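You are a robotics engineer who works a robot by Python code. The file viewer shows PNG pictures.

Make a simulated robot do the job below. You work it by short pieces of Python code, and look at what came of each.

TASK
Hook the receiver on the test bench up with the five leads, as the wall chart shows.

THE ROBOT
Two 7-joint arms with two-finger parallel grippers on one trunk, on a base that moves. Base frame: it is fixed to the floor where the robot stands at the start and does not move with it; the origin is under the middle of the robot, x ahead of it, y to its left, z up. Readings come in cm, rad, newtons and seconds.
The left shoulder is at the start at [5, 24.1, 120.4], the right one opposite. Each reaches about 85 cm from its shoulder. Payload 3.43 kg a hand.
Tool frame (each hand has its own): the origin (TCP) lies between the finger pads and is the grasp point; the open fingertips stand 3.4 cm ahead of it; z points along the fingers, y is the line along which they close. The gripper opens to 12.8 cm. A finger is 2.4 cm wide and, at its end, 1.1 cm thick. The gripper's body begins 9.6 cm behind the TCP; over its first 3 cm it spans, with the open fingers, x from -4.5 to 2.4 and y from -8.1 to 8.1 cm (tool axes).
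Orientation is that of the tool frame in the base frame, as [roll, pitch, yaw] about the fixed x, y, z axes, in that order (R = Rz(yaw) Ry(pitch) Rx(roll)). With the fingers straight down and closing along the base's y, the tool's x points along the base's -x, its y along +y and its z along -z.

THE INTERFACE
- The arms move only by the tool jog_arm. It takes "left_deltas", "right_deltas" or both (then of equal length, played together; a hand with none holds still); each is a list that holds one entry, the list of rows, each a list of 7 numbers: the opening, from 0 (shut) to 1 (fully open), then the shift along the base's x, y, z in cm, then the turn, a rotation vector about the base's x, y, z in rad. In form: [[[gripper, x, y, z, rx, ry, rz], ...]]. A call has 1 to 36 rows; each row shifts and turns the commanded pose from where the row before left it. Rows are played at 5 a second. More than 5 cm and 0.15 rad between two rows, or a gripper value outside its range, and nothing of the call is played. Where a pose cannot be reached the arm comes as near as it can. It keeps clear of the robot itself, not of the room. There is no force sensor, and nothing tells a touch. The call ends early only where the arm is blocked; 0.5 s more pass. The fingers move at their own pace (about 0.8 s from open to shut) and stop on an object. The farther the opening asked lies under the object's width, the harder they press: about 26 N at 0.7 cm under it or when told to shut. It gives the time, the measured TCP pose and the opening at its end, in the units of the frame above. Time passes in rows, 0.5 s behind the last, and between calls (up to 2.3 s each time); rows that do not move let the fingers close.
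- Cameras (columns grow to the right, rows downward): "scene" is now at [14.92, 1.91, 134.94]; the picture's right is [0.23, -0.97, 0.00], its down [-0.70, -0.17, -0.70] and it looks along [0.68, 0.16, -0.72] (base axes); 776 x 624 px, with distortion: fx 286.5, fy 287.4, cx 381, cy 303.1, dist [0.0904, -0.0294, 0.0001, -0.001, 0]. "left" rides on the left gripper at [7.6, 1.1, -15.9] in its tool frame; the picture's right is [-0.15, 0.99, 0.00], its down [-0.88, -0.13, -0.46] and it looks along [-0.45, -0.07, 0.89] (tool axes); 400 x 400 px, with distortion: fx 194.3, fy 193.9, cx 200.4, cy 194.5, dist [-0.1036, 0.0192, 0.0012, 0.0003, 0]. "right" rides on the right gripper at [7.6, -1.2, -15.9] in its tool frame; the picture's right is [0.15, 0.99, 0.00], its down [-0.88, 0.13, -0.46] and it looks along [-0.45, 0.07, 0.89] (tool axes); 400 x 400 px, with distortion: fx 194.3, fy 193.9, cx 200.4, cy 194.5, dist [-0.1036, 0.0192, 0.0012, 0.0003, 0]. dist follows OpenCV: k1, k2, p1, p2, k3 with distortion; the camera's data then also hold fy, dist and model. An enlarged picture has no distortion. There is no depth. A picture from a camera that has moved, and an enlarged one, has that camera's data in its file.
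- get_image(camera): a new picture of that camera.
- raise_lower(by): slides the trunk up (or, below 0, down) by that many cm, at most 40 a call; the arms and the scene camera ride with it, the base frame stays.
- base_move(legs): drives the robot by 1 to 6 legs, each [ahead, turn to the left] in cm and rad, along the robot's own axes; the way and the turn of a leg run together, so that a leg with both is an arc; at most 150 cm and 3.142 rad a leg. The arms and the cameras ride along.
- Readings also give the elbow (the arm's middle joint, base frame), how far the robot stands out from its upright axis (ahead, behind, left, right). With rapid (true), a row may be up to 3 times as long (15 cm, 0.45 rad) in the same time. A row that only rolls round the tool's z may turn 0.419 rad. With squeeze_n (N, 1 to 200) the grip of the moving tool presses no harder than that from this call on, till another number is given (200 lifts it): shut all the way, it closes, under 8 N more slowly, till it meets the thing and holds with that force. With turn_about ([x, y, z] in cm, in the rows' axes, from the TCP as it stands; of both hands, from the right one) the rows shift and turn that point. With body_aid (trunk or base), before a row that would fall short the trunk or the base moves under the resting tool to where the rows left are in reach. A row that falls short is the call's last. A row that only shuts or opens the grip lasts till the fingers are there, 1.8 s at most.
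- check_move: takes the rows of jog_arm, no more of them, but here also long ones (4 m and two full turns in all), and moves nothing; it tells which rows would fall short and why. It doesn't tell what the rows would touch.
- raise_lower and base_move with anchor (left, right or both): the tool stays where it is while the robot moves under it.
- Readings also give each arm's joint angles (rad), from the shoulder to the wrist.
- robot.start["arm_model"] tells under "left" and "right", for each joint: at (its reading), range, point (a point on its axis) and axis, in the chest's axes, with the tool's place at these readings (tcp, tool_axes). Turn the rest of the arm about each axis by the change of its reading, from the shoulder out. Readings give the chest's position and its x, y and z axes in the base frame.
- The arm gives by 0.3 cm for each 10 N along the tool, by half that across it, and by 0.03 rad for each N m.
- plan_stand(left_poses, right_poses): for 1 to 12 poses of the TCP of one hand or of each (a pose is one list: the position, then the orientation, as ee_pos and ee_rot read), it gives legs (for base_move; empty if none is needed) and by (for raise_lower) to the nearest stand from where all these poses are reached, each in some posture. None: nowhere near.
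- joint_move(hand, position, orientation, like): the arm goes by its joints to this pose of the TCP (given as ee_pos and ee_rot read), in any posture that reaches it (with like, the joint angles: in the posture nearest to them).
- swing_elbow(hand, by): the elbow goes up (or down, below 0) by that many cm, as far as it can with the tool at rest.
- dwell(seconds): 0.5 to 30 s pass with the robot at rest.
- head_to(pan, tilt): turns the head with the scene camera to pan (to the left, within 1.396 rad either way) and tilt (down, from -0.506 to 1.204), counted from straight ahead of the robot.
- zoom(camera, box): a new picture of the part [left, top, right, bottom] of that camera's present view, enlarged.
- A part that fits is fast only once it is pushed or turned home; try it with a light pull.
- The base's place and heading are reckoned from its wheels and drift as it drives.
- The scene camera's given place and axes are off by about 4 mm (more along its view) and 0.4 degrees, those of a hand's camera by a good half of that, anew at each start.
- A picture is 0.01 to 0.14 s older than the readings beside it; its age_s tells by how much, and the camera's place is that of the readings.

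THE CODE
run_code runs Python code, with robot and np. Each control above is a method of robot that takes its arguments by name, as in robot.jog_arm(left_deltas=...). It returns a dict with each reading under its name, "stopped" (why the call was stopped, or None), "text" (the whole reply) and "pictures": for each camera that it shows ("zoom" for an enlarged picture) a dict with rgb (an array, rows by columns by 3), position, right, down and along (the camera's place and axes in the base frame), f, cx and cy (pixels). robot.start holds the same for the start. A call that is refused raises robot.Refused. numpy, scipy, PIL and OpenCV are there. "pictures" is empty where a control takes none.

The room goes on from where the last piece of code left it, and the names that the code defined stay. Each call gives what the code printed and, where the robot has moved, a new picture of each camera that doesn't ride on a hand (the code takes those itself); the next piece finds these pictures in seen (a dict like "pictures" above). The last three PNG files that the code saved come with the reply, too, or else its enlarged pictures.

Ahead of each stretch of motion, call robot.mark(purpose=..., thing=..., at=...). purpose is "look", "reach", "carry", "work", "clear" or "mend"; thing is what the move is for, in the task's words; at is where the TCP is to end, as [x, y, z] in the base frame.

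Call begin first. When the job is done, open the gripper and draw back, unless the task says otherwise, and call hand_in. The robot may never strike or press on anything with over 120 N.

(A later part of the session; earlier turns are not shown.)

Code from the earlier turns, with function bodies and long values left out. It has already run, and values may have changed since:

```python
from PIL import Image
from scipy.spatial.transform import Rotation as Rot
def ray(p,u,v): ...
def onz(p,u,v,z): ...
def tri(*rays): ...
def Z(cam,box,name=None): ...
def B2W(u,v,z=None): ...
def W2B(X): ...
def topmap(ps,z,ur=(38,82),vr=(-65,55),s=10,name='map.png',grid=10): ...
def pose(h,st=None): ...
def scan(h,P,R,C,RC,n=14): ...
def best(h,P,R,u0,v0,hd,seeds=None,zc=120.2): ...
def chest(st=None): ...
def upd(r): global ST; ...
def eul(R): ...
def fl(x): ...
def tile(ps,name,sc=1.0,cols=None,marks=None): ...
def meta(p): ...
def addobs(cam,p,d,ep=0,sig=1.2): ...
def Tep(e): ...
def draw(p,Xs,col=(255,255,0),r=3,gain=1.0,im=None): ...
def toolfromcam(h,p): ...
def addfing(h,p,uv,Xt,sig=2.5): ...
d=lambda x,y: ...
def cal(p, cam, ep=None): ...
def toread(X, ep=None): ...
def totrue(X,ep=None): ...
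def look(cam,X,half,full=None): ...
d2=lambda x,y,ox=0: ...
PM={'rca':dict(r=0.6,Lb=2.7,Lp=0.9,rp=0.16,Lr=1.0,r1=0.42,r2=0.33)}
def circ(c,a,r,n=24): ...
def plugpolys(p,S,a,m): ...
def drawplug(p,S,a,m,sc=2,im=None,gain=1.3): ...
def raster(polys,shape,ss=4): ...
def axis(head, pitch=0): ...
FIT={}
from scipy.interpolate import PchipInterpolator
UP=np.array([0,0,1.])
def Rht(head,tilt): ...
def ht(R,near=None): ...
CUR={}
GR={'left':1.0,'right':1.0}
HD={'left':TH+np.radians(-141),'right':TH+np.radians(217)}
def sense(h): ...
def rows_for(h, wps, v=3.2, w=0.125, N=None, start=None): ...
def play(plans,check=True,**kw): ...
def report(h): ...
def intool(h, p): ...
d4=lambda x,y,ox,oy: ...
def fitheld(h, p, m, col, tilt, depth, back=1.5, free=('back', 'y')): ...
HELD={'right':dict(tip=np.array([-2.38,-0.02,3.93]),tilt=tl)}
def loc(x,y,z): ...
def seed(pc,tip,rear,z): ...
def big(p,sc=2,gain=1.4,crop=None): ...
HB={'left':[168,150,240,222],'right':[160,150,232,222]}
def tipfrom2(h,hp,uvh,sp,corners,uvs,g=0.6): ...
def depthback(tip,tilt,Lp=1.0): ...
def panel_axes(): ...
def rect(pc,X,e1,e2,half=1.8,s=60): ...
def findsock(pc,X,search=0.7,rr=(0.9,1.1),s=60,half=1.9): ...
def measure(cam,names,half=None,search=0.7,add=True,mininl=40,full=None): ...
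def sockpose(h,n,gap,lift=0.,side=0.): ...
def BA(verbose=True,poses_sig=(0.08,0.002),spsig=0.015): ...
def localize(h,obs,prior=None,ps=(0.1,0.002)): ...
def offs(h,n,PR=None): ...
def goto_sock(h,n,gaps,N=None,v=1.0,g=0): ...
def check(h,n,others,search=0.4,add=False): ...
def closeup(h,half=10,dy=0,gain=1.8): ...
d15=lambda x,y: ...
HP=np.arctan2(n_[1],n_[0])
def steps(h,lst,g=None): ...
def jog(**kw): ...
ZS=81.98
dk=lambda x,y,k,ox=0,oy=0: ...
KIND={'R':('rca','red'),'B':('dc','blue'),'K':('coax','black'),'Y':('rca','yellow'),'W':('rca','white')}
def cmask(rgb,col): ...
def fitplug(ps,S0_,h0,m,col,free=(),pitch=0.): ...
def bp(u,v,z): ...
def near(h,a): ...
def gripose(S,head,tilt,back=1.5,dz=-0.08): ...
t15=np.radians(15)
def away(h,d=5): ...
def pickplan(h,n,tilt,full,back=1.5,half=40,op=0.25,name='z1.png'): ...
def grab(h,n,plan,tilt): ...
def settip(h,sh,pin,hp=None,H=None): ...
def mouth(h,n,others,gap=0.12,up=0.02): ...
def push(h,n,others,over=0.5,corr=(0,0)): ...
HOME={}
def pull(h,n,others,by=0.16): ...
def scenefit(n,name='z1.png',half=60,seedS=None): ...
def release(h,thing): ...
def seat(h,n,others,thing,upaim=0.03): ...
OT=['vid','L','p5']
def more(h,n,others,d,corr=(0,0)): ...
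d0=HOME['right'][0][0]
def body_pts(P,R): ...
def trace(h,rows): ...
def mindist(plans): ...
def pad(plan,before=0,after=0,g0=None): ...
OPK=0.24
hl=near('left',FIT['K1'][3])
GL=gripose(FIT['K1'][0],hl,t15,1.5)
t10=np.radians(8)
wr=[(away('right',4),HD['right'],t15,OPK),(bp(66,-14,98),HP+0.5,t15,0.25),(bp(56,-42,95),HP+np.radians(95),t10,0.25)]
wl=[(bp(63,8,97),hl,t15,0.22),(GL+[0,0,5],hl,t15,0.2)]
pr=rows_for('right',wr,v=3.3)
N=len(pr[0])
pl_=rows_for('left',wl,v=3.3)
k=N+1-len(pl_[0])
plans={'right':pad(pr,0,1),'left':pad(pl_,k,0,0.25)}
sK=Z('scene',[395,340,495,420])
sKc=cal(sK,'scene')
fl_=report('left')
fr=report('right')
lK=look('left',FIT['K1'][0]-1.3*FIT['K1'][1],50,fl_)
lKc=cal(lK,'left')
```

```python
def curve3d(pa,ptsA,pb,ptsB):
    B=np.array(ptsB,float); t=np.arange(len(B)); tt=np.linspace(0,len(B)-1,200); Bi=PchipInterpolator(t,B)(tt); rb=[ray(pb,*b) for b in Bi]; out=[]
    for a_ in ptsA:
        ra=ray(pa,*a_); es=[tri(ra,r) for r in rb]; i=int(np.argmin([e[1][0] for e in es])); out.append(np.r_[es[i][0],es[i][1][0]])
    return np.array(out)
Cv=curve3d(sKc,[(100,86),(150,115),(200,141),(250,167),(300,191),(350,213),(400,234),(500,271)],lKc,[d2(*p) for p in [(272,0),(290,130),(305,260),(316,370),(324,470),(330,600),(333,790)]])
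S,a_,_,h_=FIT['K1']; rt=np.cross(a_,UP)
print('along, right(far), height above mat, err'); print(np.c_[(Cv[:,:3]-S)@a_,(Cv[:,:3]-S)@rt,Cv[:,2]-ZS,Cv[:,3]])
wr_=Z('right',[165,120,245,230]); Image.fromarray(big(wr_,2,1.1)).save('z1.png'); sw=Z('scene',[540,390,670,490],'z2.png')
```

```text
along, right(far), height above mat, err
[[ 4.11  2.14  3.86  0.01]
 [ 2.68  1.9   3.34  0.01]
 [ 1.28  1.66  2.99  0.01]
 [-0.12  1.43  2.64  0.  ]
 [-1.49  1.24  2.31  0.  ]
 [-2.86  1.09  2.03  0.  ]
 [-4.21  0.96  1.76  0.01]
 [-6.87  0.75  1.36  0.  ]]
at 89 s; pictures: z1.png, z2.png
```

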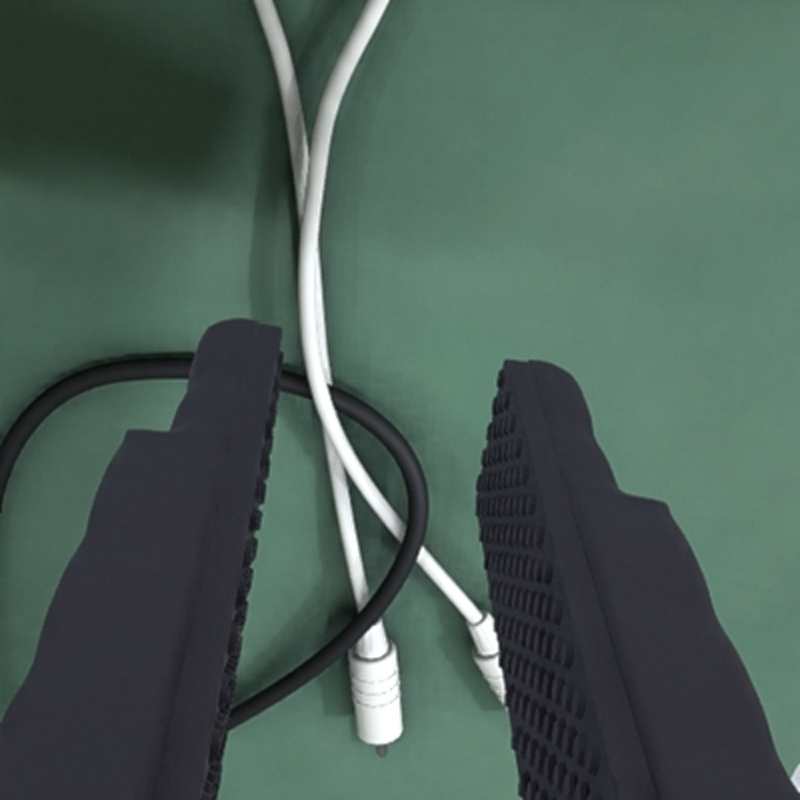

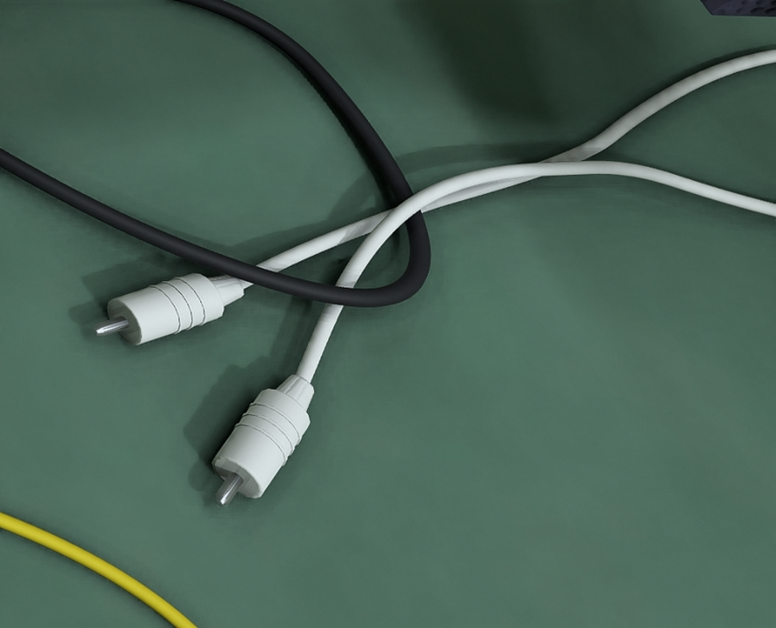

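```python
wrc=cal(wr_,'right'); swc=cal(sw,'scene')
CB=curve3d(swc,[(380,225),(410,205),(450,183),(500,171),(550,168),(600,168),(660,176),(720,195)],wrc,[d2(*p) for p in [(382,0),(345,65),(322,130),(311,200),(306,280),(312,360),(330,425),(365,490),(420,555),(480,620)]])
CA=curve3d(swc,[(440,203),(500,186),(560,160),(600,143),(650,107),(700,78)],wrc,[d2(*p) for p in [(262,0),(283,70),(298,140),(307,220),(316,300),(324,380),(335,470),(362,610)]])
print(np.c_[W2B(totrue(CB[:,:3])),CB[:,3]]); print(np.c_[W2B(totrue(CA[:,:3])),CA[:,3]])
```

```text
[[ 55.75 -35.86  82.53   0.  ]
 [ 56.8  -37.74  81.52   0.  ]
 [ 56.64 -37.83  83.35   0.02]
 [ 57.16 -39.6   83.13   0.  ]
 [ 55.36 -37.63  87.28   0.  ]
 [ 57.5  -42.81  82.77   0.  ]
 [ 53.9  -37.86  90.13   0.  ]
 [ 56.8  -45.52  82.99   0.13]]
[[ 56.68 -38.29  81.98   0.  ]
 [ 57.5  -40.75  81.39   0.  ]
 [ 58.73 -43.62  80.57   0.  ]
 [ 58.53 -43.73  82.19   0.  ]
 [ 56.93 -40.86  87.7    0.  ]
 [ 56.62 -40.55  89.97   0.  ]]
at 89 s; pictures: none, as the robot has not moved
```

```python
Xw=[onz(wrc,*d2(*p),ZS+0.5) for p in [(308,150),(308,220),(310,300)]]; print(W2B(totrue(np.array(Xw))))
dv=Xw[2]-Xw[0]; hw=near('right',np.arctan2(dv[1],dv[0])); t3=np.radians(3); print(np.degrees(hw-HP))
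Gw=gripose(Xw[1],hw,t3,back=0,dz=0.0)
S,a_,_,h_=FIT['K1']; S=S+0.08*a_; hl=near('left',h_-0.01); GL=gripose(S,hl,t15,1.5); rt=np.cross(a_,UP); o=0.175
wl=[(GL+1.2*a_-1.45*rt+3.1*UP,hl,t15,o),(GL+1.2*a_-1.45*rt+1.75*UP,hl,t15,o),(GL+0.7*a_-0.15*rt+1.6*UP,hl,t15,o),(GL+0.3*a_+1.0*UP,hl,t15,o)]
pl_=rows_for('left',wl,v=0.8); N=len(pl_[0]); print(np.c_[(CUR['left'][0]+np.cumsum(pl_[0][:,1:4],0)-GL)@np.stack([a_,rt,UP],1)])
pr=rows_for('right',[(Gw+3*UP,hw,t3,0.22),(Gw,hw,t3,0.22)],N=N)
plans={'left':pl_,'right':pr}; print(mindist(plans).min()); c=robot.check_move(left_deltas=[pl_[0].tolist()],right_deltas=[pr[0].tolist()])['text']; print(c)
if 'every row' in c:
    robot.mark(purpose='reach',thing='black lead, and the white lead hooked in it',at=fl(GL))
    play(plans,check=False); TL=CUR['left']; fl_=report('left'); fr=report('right')
    tile([big(Z('left',[150,130,260,240]),2,1.5),big(Z('right',[140,130,250,240]),2,1.1)],'z1.png')
```

```text
[[ 57.68 -42.24  82.48]
 [ 57.4  -40.81  82.48]
 [ 57.01 -39.08  82.48]]
102.45027252963375
[[ 0.15 -0.19  4.95]
 [ 0.48 -0.58  4.65]
 [ 0.92 -1.11  4.08]
 [ 1.17 -1.41  3.44]
 [ 1.2  -1.45  2.65]
 [ 1.2  -1.45  1.8 ]
 [ 1.03 -0.88  1.68]
 [ 0.66 -0.12  1.57]
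 [ 0.4  -0.01  1.17]
 [ 0.3   0.    1.  ]]
16.822485431127284
every row is in reach
left cam-tgt [ 0.14 -0.03 -0.08] [ 4.7   0.07 -3.08] read-tgt [ 0.1   0.05 -0.15] [ 1.22 -1.52 -5.2 ] gap 2.27 q [ 1.55 -0.12 -1.95  1.11  1.62 -1.47  2.77]
right cam-tgt [-0.07  0.   -0.02] [5.46 1.79 1.38] read-tgt [-0.12  0.2   0.07] [ 3.    2.15 -0.7 ] gap 2.82 q [ 1.27  1.04 -1.51  1.59  1.47 -1.36 -1.44]
at 91 s; pictures: scene, z1.png
```

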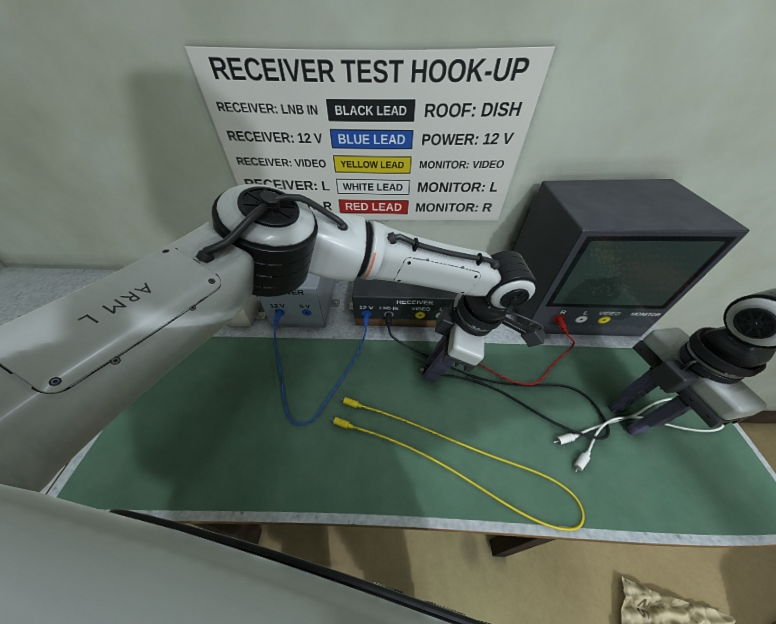

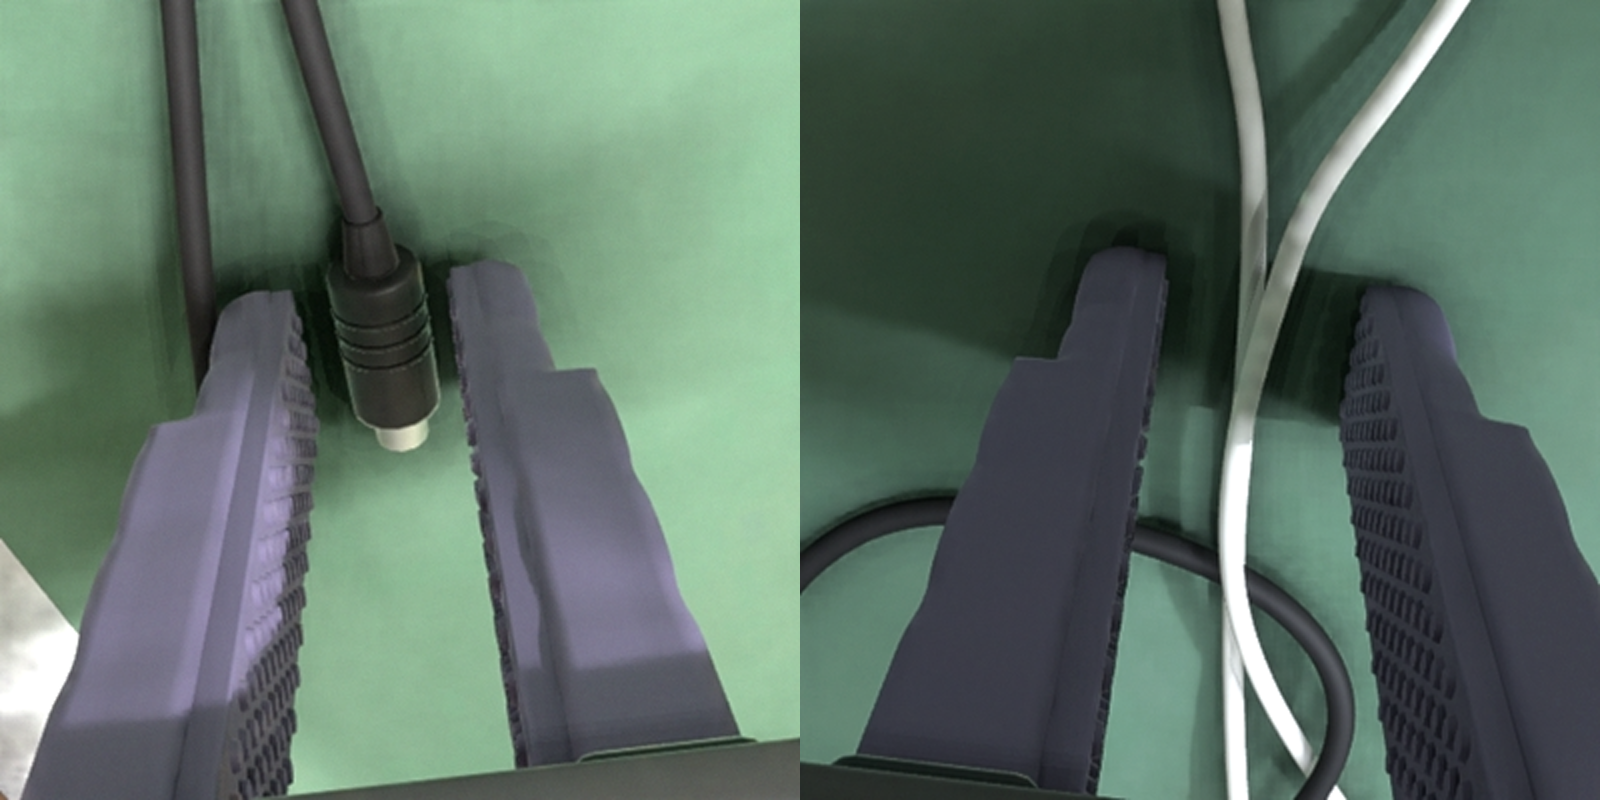

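```python
Pm=(CUR['left'][0]+pose('left')[0]+TL[0])/3; CUR['left']=(Pm,CUR['left'][1])
plan=rows_for('left',[(GL+0.03*rt*0,hl,t15,o)],N=2); print(plan[0])
play({'left':(np.vstack([plan[0],[[o,0,0,0,0,0,0]]]),)+plan[1:]},check=False)
jog(left=[[0,0,0,0,0,0,0]],right=[[0,0,0,0,0,0,0]])
def grabbed(h,n,tilt):
    full=report(h); m=PM[KIND[n[0]][0]]; hp=Z(h,HB[h]); sp=look('scene',FIT[n][0],60)
    dep=m['r']-1.1*np.sin(tilt)-0.03; a0=np.array([-np.cos(tilt),0,np.sin(tilt)]); up=np.array([-np.sin(tilt),0,-np.cos(tilt)])
    HELD[h]=dict(tilt=tilt,m=m,dep=dep,hp=hp,sp=sp,n=n,a0=a0,up=up,tip=np.array([0,0,3.4])+up*dep+a0*(1.5+m['Lp']))
    Image.fromarray(big(hp,2,1.5)).save('z1.png'); Image.fromarray(big(sp,3,1.6,(238,214,538,414))).save('z2.png')
grabbed('left','K1',t15); fr=report('right'); Image.fromarray(big(Z('right',[140,130,250,240]),1.5,1.1)).save('z3.png')
```

```text
[[ 0.17 -0.04 -0.15 -0.46 -0.   -0.    0.  ]
 [ 0.17 -0.04 -0.15 -0.46 -0.   -0.    0.  ]]
left cam-tgt [-0.08 -0.04 -0.04] [ 1.94 -0.18 -5.21] read-tgt [-0.06  0.21  0.02] [ 1.22 -1.52 -5.2 ] gap 1.33 q [ 1.53 -0.13 -1.96  1.09  1.61 -1.46  2.77]
right cam-tgt [-0.02  0.01  0.04] [ 0.14 -0.54 -0.06] read-tgt [-0.07  0.2   0.11] [-2.47  0.37 -2.07] gap 0.31 q [ 1.27  1.04 -1.51  1.59  1.47 -1.36 -1.44]
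at 93 s; pictures: scene, z1.png, z2.png, z3.png
```

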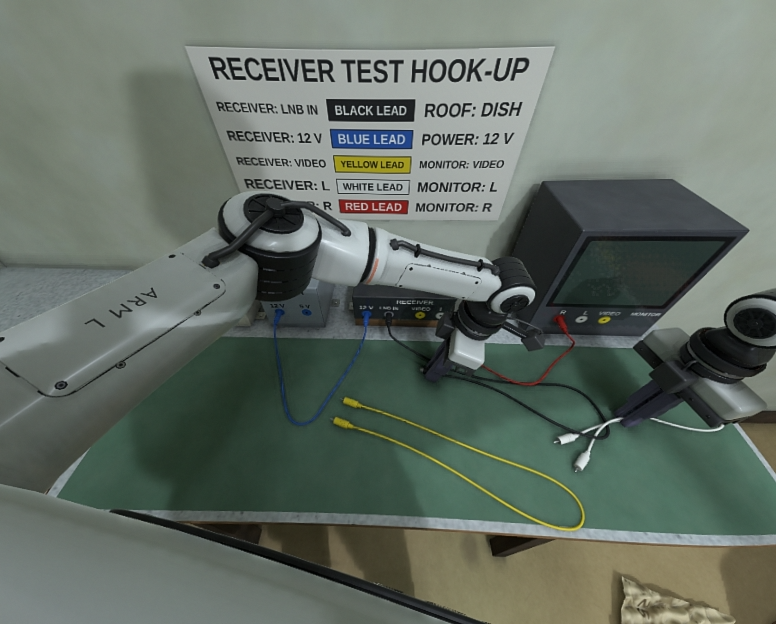

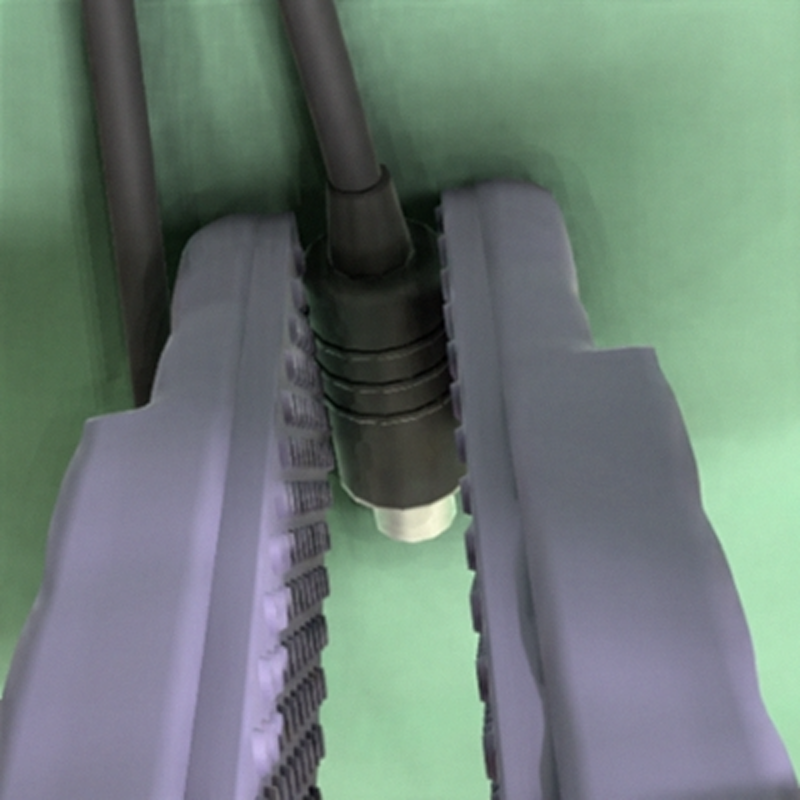

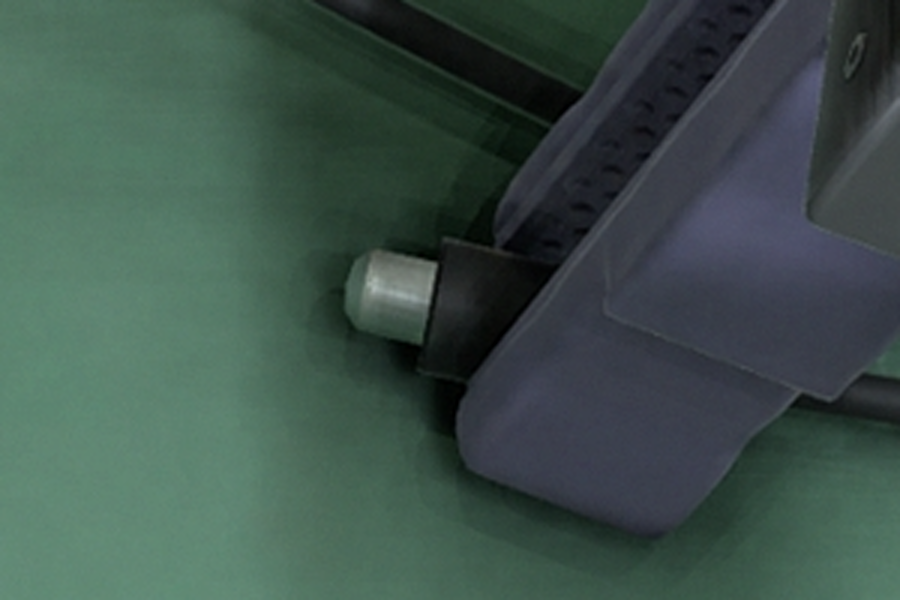

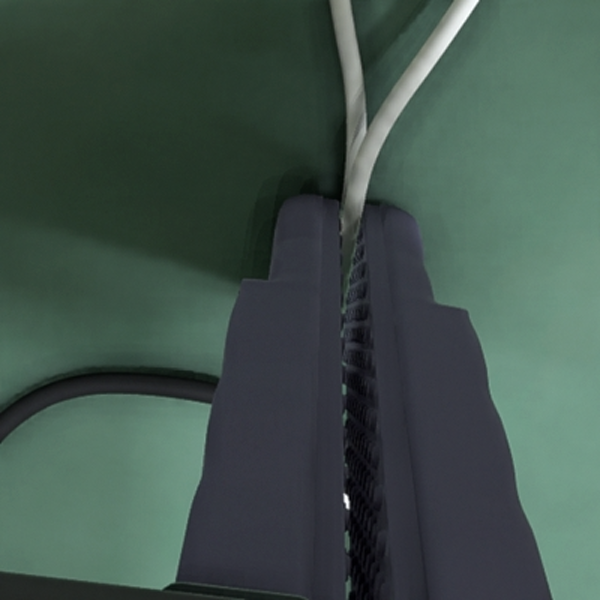

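```python
settip('left',(403,508),(418,541))
P=CUR['left'][0]; h0=HD['left']
wl=[(P+2.5*UP-0.8*rt,h0,t15,0),(bp(60,-2,94),h0,t15,0),(bp(57,10,97),h0-0.15,t15,0)]
plan=rows_for('left',wl,v=2.2); c=robot.check_move(left_deltas=[plan[0].tolist()])['text']; print(c)
robot.mark(purpose='carry',thing='black lead to ROOF DISH',at=fl(sockpose('left','dish',-0.8)))
play({'left':plan},check=False); fl_=report('left')
_=Z('scene',[430,340,660,500],'z1.png')
```

```text
back 1.70 tip [-2.53 -0.01  3.67] pin end seen at 1.15
every row is in reach
left cam-tgt [0.11 0.18 0.01] [1.81 1.34 8.08] read-tgt [ 0.15  0.21 -0.1 ] [0.4  1.5  6.83] gap 1.33 q [ 1.88  0.51 -1.91  2.1   1.66 -1.54  2.92]
at 96 s; pictures: scene, z1.png
```

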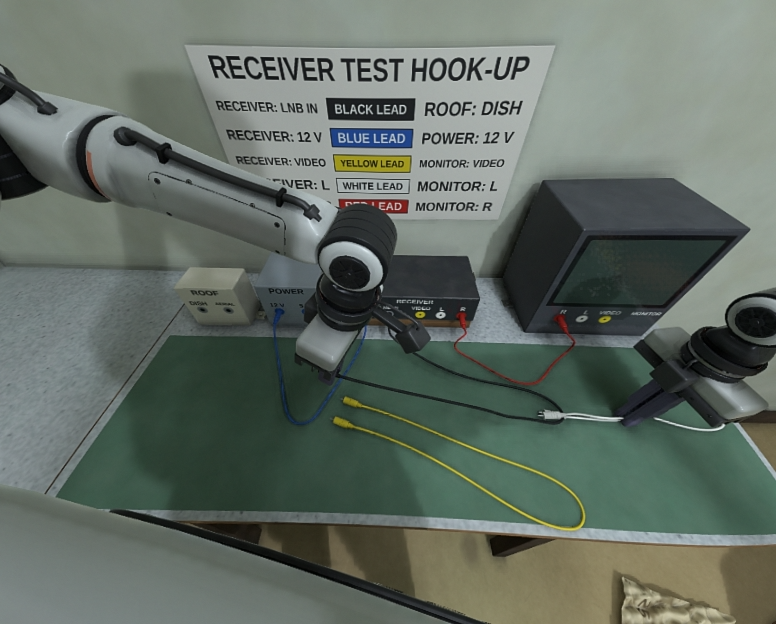

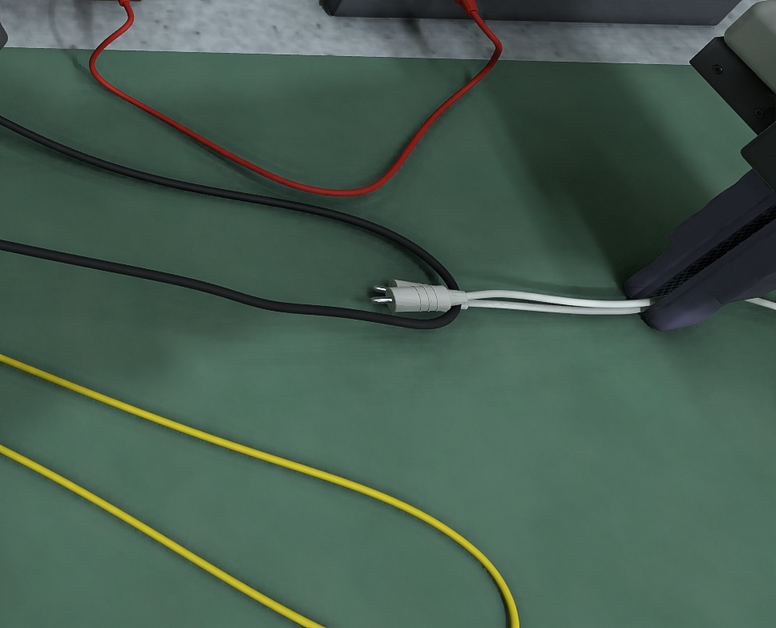

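```python
s=Z('scene',[500,365,630,469]); Image.fromarray(big(s,3,1.3,(150,180,500,420))).save('z1.png')
Image.fromarray(big(fl_,2,1.2)).save('z2.png')
print(W2B(totrue(onz(cal(s,'scene'),372,312,ZS+0.8))))
```

```text
[ 56.86 -29.5   82.78]
at 96 s; pictures: z1.png, z2.png
```

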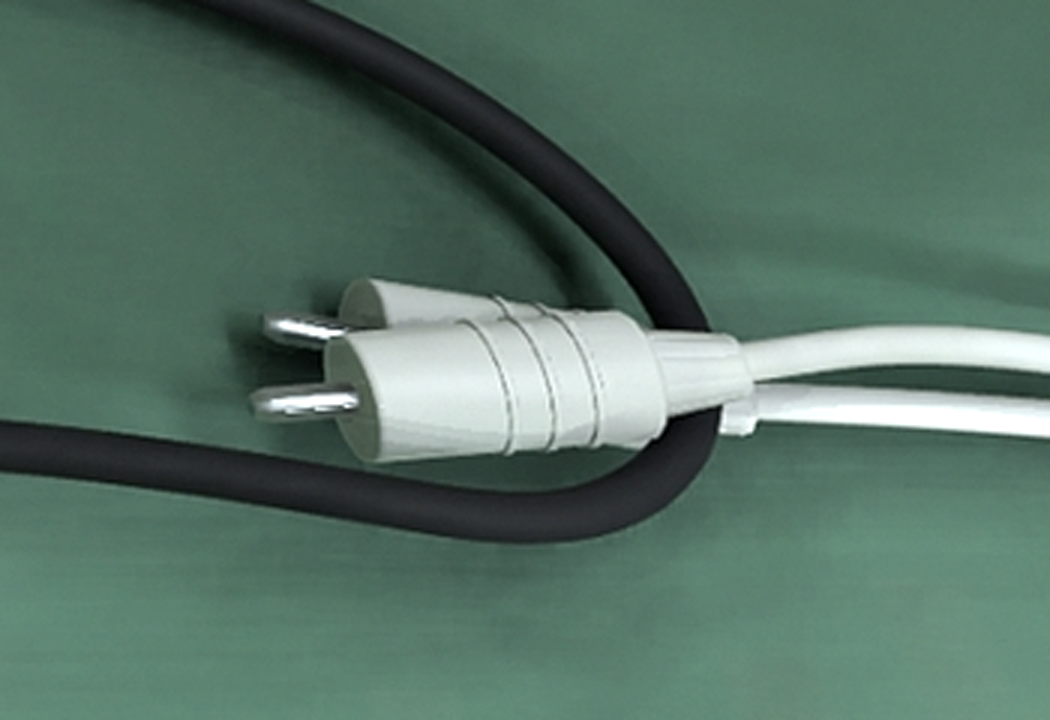

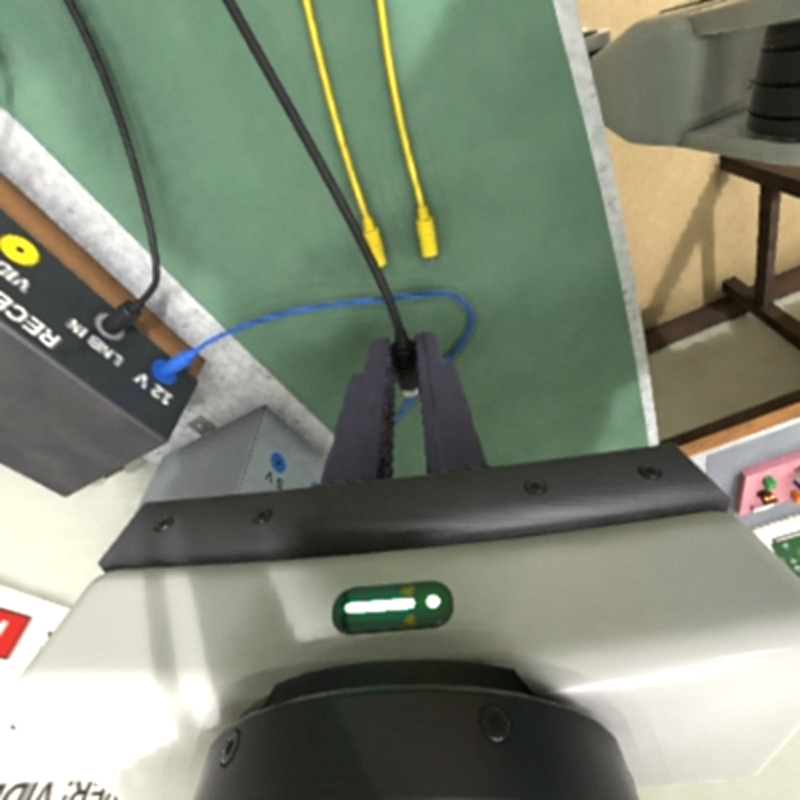

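```python
sc_=cal(s,'scene'); T,h0,L=seed(sc_,dk(252,403,3,150,180),dk(745,365,3,150,180),ZS+1.7); print(W2B(totrue(T)),np.degrees(h0-HP),L)
hr=near('right',h0); Sg=T-0.95*axis(h0); Gh=gripose(Sg,hr,t15,1.5)+UP*(1.1+5.5)
OPW=0.17
robot.mark(purpose='clear',thing='white lead',at=fl(away('right',3))); jog(right=[[OPW,0,0,0,0,0,0]])
plan=rows_for('right',[(CUR['right'][0]+3.2*UP,HD['right'],t3,OPW),(Gh+0.3*UP-4*axis(hr),hr,t15*0.8,OPW),(Gh,hr,t15,OPW)],v=2.2)
print(robot.check_move(right_deltas=[plan[0].tolist()])['text'],mindist({'right':plan}).min())
robot.mark(purpose='reach',thing='white lead',at=fl(Gh-5.5*UP))
play({'right':plan},check=False); fr=report('right')
rw=look('right',Sg-1.3*axis(h0),40,fr); s=look('scene',Sg-1.3*axis(h0),60)
Image.fromarray(big(rw,2,1.1)).save('z1.png'); Image.fromarray(big(s,3,1.3,(218,194,558,434))).save('z2.png')
```

```text
[ 56.29 -24.92  83.68] 96.35261013826197 4.958691390042822
every row is in reach 25.637636465637335
right cam-tgt [ 0.05 -0.01 -0.01] [-7.47  0.36  0.87] read-tgt [ 0.16  0.14 -0.07] [-7.92  1.8  -0.13] gap 2.22 q [ 1.33  0.97 -1.43  1.79  1.66 -1.43 -1.09]
at 100 s; pictures: scene, z1.png, z2.png
```

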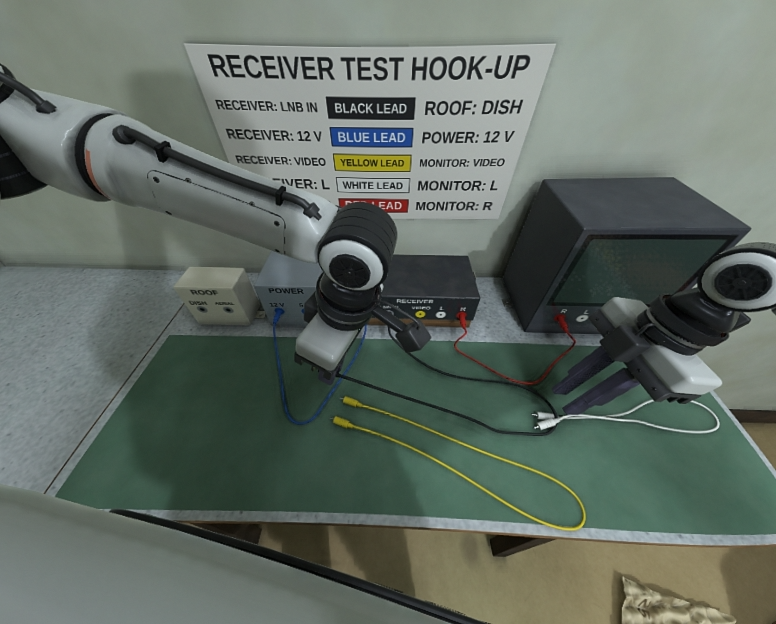

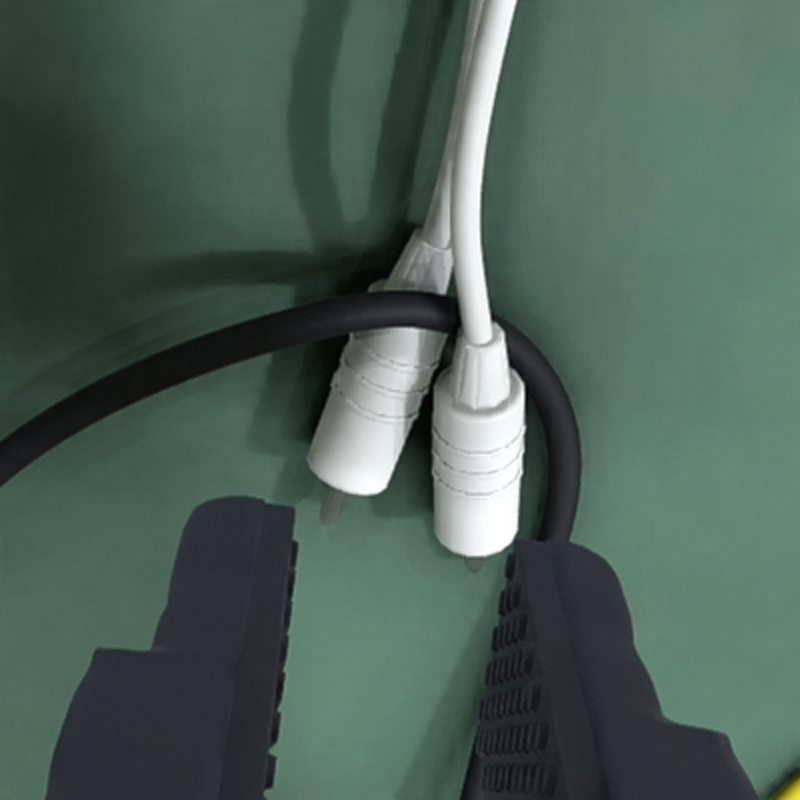

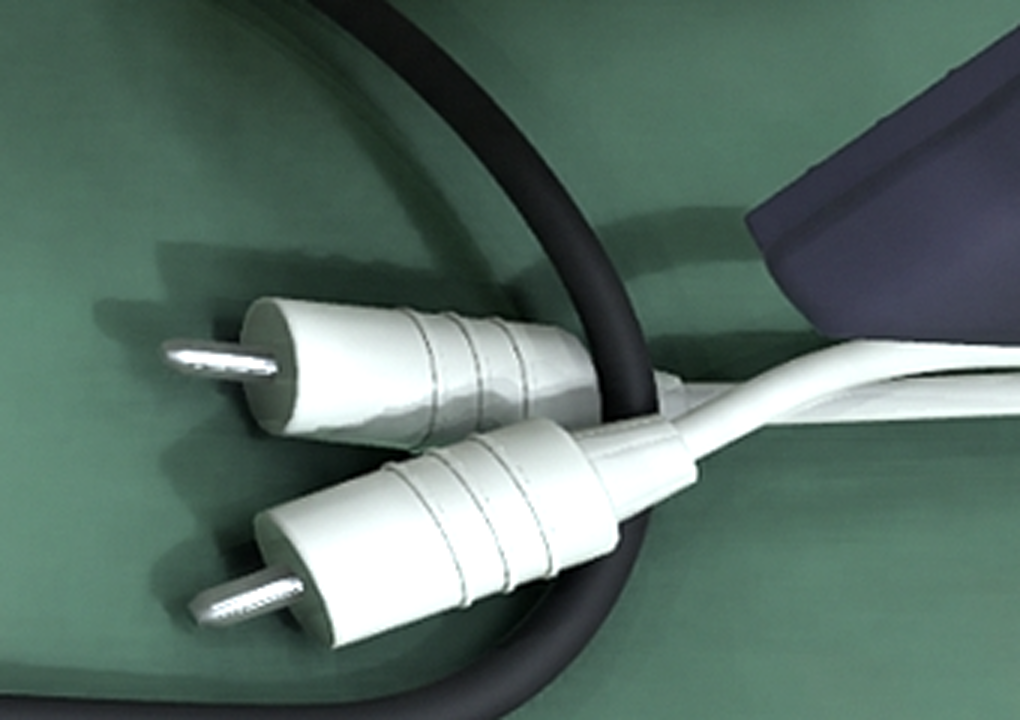

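```python
h0=HD['left']
wl=[(bp(58.5,19,96.5),h0-0.15,t15,0),(bp(61.5,28,95.5),h0-0.4,t15,0)]
plan=rows_for('left',wl,v=1.8); c=robot.check_move(left_deltas=[plan[0].tolist()])['text']; print(c)
robot.mark(purpose='carry',thing='black lead to ROOF DISH',at=fl(sockpose('left','dish',-0.8)))
play({'left':plan},check=False); fl_=report('left')
_=Z('scene',[400,330,630,500],'z1.png'); Image.fromarray(big(sense('right'),2,1.1)).save('z2.png')
```

```text
every row is in reach
left cam-tgt [-0.12 -0.11 -0.06] [-2.66 -0.46  0.56] read-tgt [0.03 0.04 0.  ] [-1.84  0.41  1.19] gap 1.33 q [ 1.96  1.22 -2.09  2.29  1.35 -1.49  2.07]
at 103 s; pictures: scene, z1.png, z2.png
```

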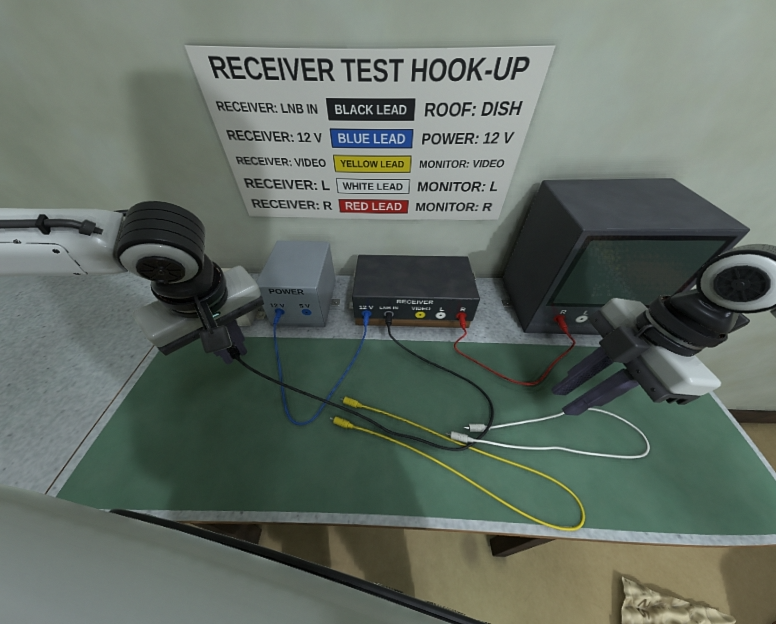

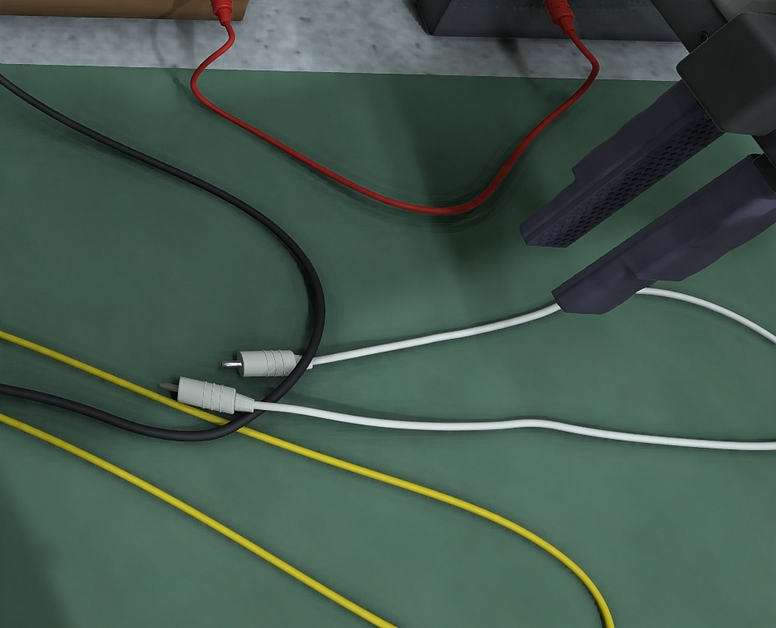

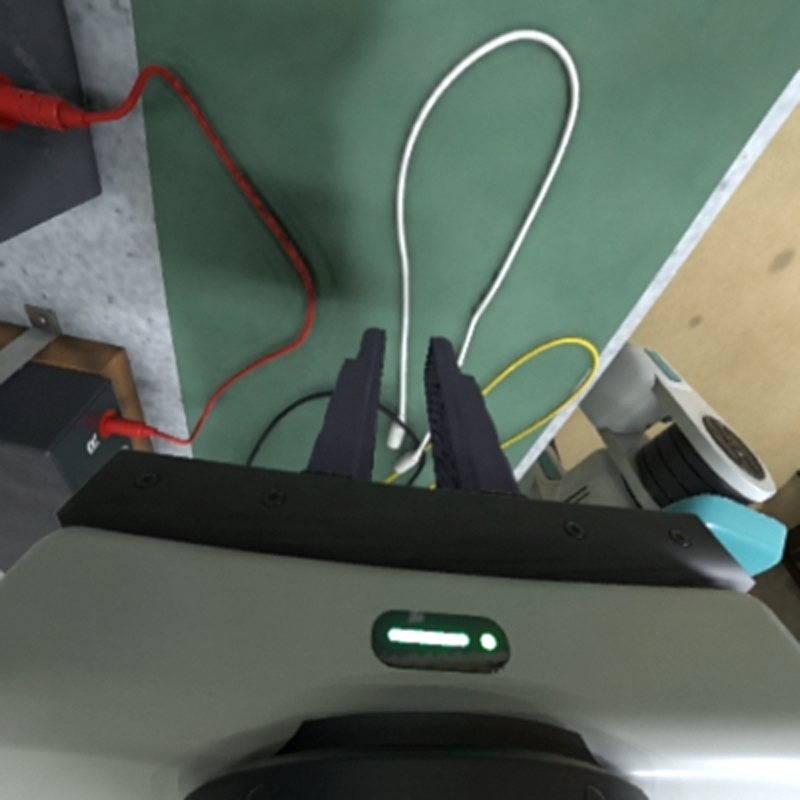

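```python
h0=HD['left']; t30=np.radians(30)
wl=[(bp(63,29.5,106),h0-0.05,np.radians(22),0),(bp(66,33,117),h0-0.15,t30,0)]
plan=rows_for('left',wl,v=2.4); c=robot.check_move(left_deltas=[plan[0].tolist()])['text']; print(c)
if 'every row' in c:
    play({'left':plan},check=False); fl_=report('left')
    _=Z('scene',[340,330,570,500],'z1.png')
```

```text
every row is in reach
left cam-tgt [0.05 0.03 0.09] [ 0.11  3.59 -3.63] read-tgt [0.04 0.05 0.1 ] [ 0.49  4.73 -4.93] gap 1.33 q [ 2.37  1.22 -1.84  2.13  1.52 -1.9   1.62]
at 107 s; pictures: scene, z1.png
```

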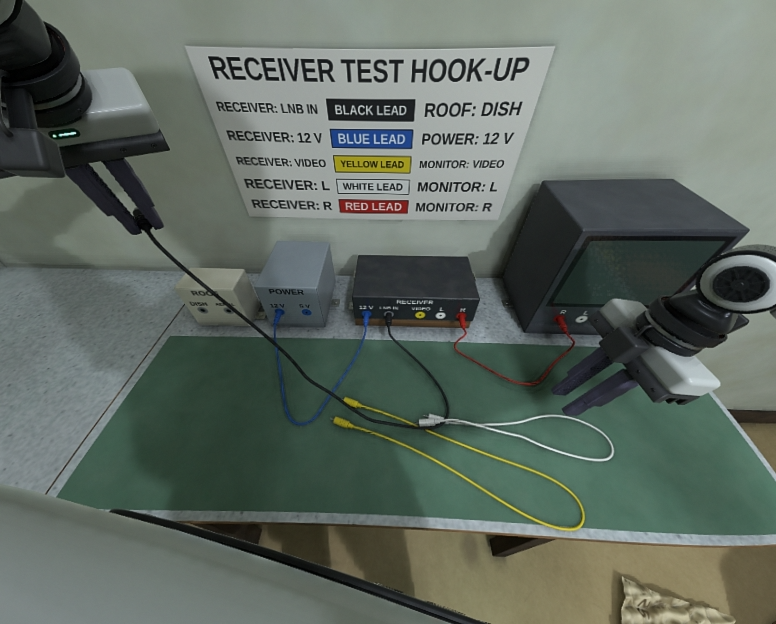

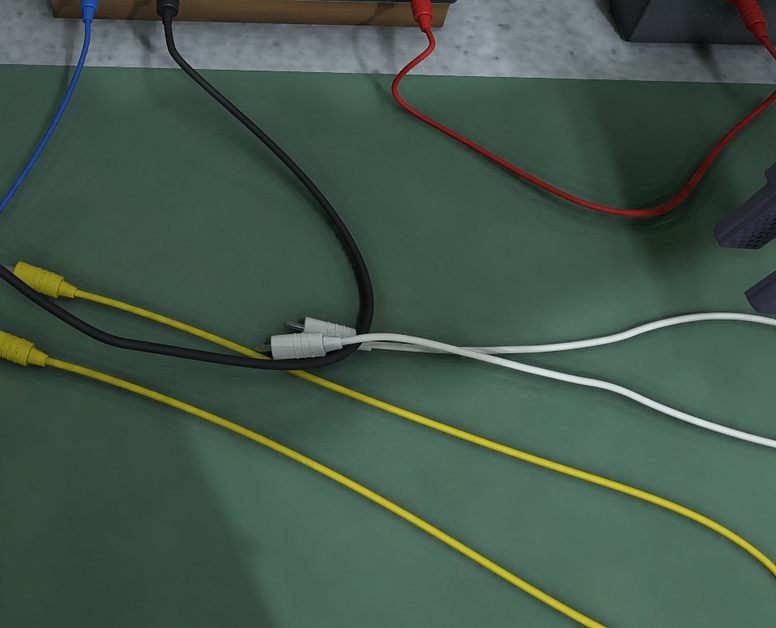

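```python
fr=sense('right'); Image.fromarray(big(fr,2,1.1)).save('z1.png')
s=Z('scene',[385,370,515,474]); Image.fromarray(big(s,2,1.3,(100,160,600,460))).save('z2.png')
za=Z('scene',[280,330,660,560]); topmap([cal(za,'scene')],ZS+0.3,ur=(40,78),vr=(-50,25),s=14,name='z3.png',grid=5)
```

```text
at 107 s; pictures: z1.png, z2.png, z3.png
```

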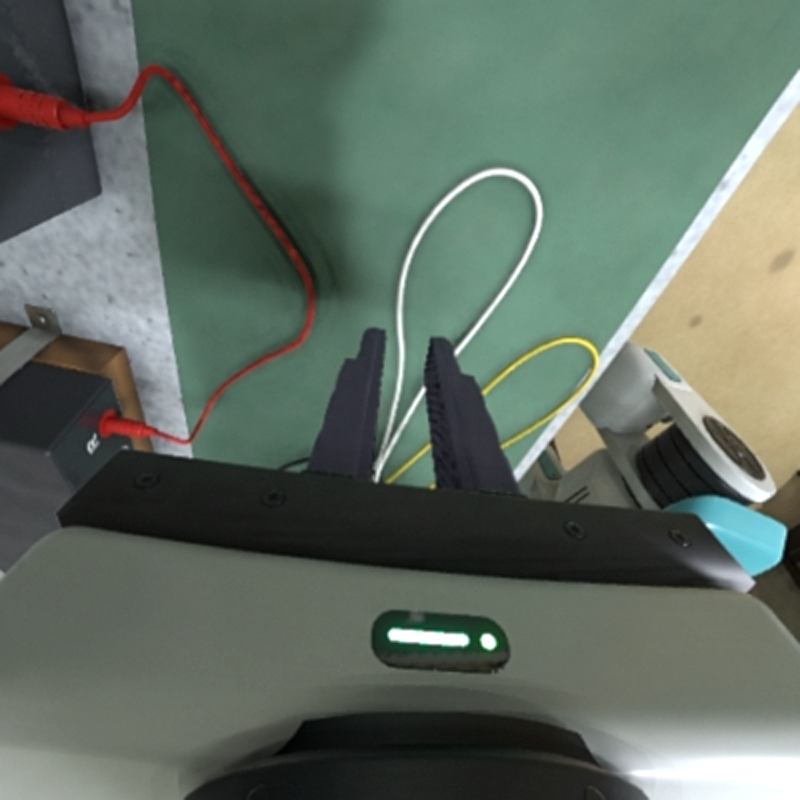

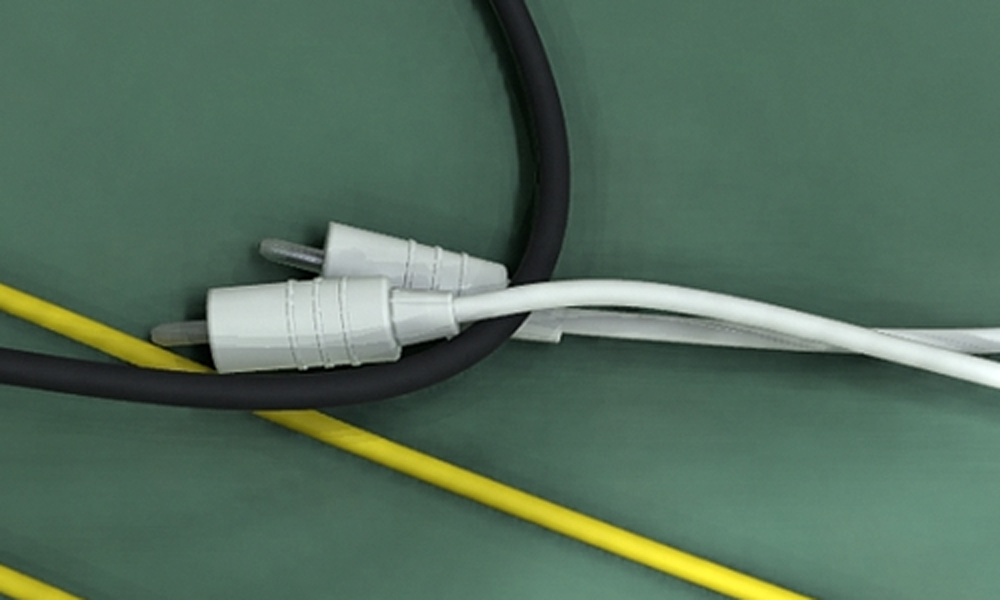

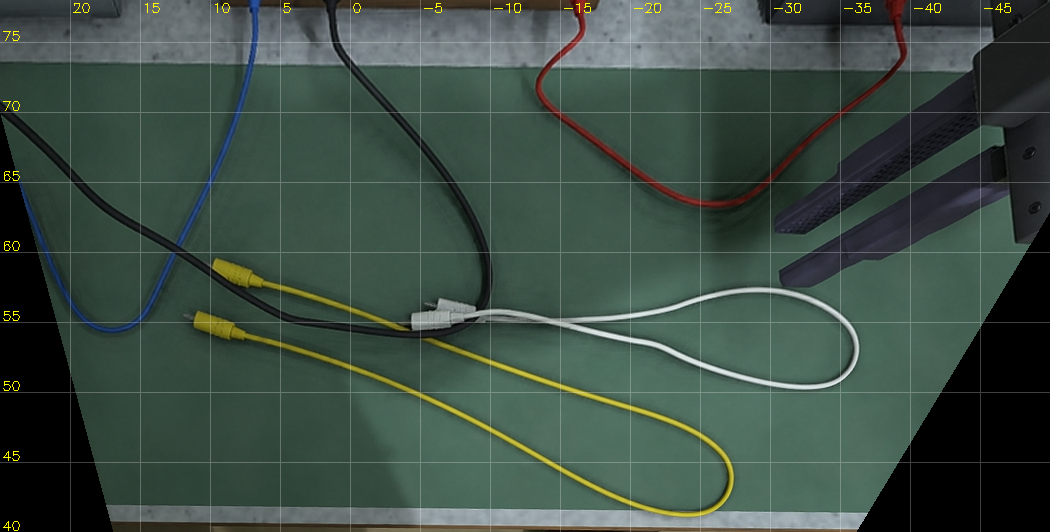

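```python
frc=cal(fr,'right')
Xa=np.array([onz(frc,x/2-.25,y/2-.25,ZS+0.2) for x,y in [(401,290),(400,320),(402,350),(401,380)]]); print(W2B(Xa))
Pp=B2W(56.4,-24.0,ZS+0.2); Pp[:2]+=0
i=np.argsort(np.linalg.norm(Xa-Pp,axis=1))[:2]; d=Xa[max(i)]-Xa[min(i)]; d/=np.linalg.norm(d); Pp=Xa[i[0]]+d*((Pp-Xa[i[0]])@d); hw=near('right',np.arctan2(d[1],d[0])); print(W2B(Pp),np.degrees(hw-HP))
Gw=gripose(Pp,hw,t3,back=0,dz=-0.03)
plan=rows_for('right',[(Gw+2.5*UP,hw,t3,OPW),(Gw,hw,t3,OPW)],v=1.6)
robot.mark(purpose='mend',thing='white lead snagged under the black lead',at=fl(Gw))
play({'right':(np.vstack([plan[0],[[OPW,0,0,0,0,0,0]],[[0,0,0,0,0,0,0]]]),)+plan[1:]},check=False); fr=report('right')
Image.fromarray(big(Z('right',[140,130,250,240]),1.5,1.1)).save('z1.png')
```

```text
[[ 57.17 -27.74  82.18]
 [ 56.69 -25.49  82.18]
 [ 55.94 -23.04  82.18]
 [ 55.31 -20.2   82.18]]
[ 56.25 -24.05  82.18] 107.6454706044365
right cam-tgt [0.03 0.07 0.09] [ 4.45 -1.24 -3.5 ] read-tgt [-0.05  0.09 -0.02] [ 6.02 -2.86 -6.71] gap 0.28 q [ 1.27  0.8  -1.56  1.85  1.36 -1.41 -1.01]
at 109 s; pictures: scene, z1.png
```

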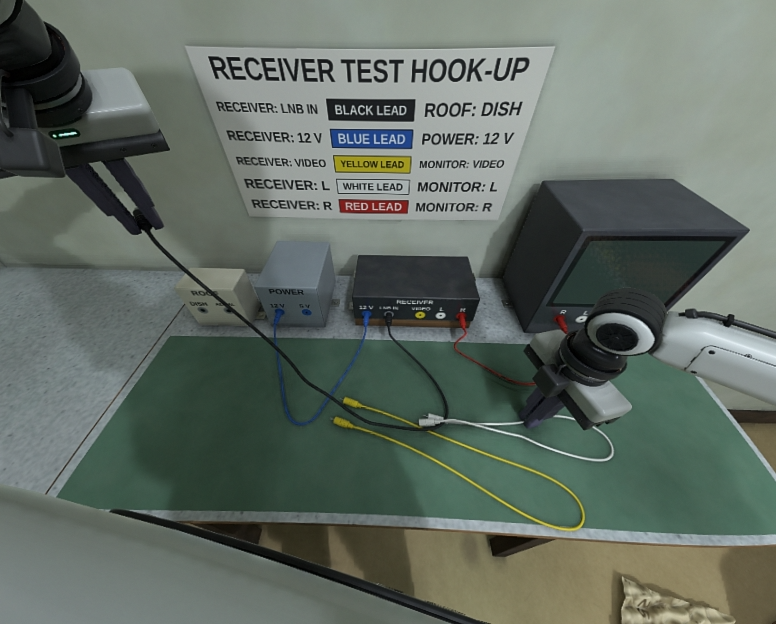

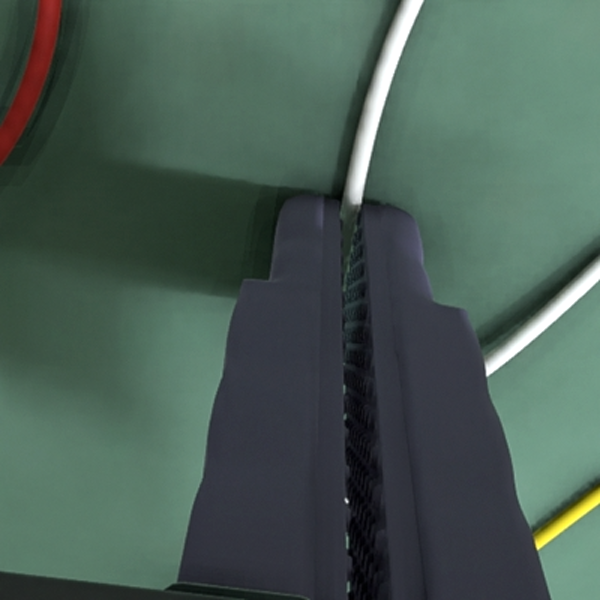

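```python
P=CUR['right'][0]; U=B2W(1,0,0); V=B2W(0,1,0)
plan=rows_for('right',[(P+2.5*UP-2.5*V+0.8*U,HD['right'],t3,0),(P+5*UP-8*V+2.2*U,HD['right'],t3,0)],v=1.3)
robot.mark(purpose='mend',thing='white lead snagged under the black lead',at=fl(P-16*V+3.5*U))
play({'right':plan},check=False); fr=report('right')
s=Z('scene',[380,345,580,490],'z1.png')
```

```text
right cam-tgt [-0.05  0.04 -0.02] [-3.49 -1.32  0.01] read-tgt [ 0.04  0.13 -0.13] [-4.55 -0.92  1.19] gap 0.28 q [ 1.37  0.92 -1.51  1.74  1.48 -1.48 -1.25]
at 112 s; pictures: scene, z1.png
```

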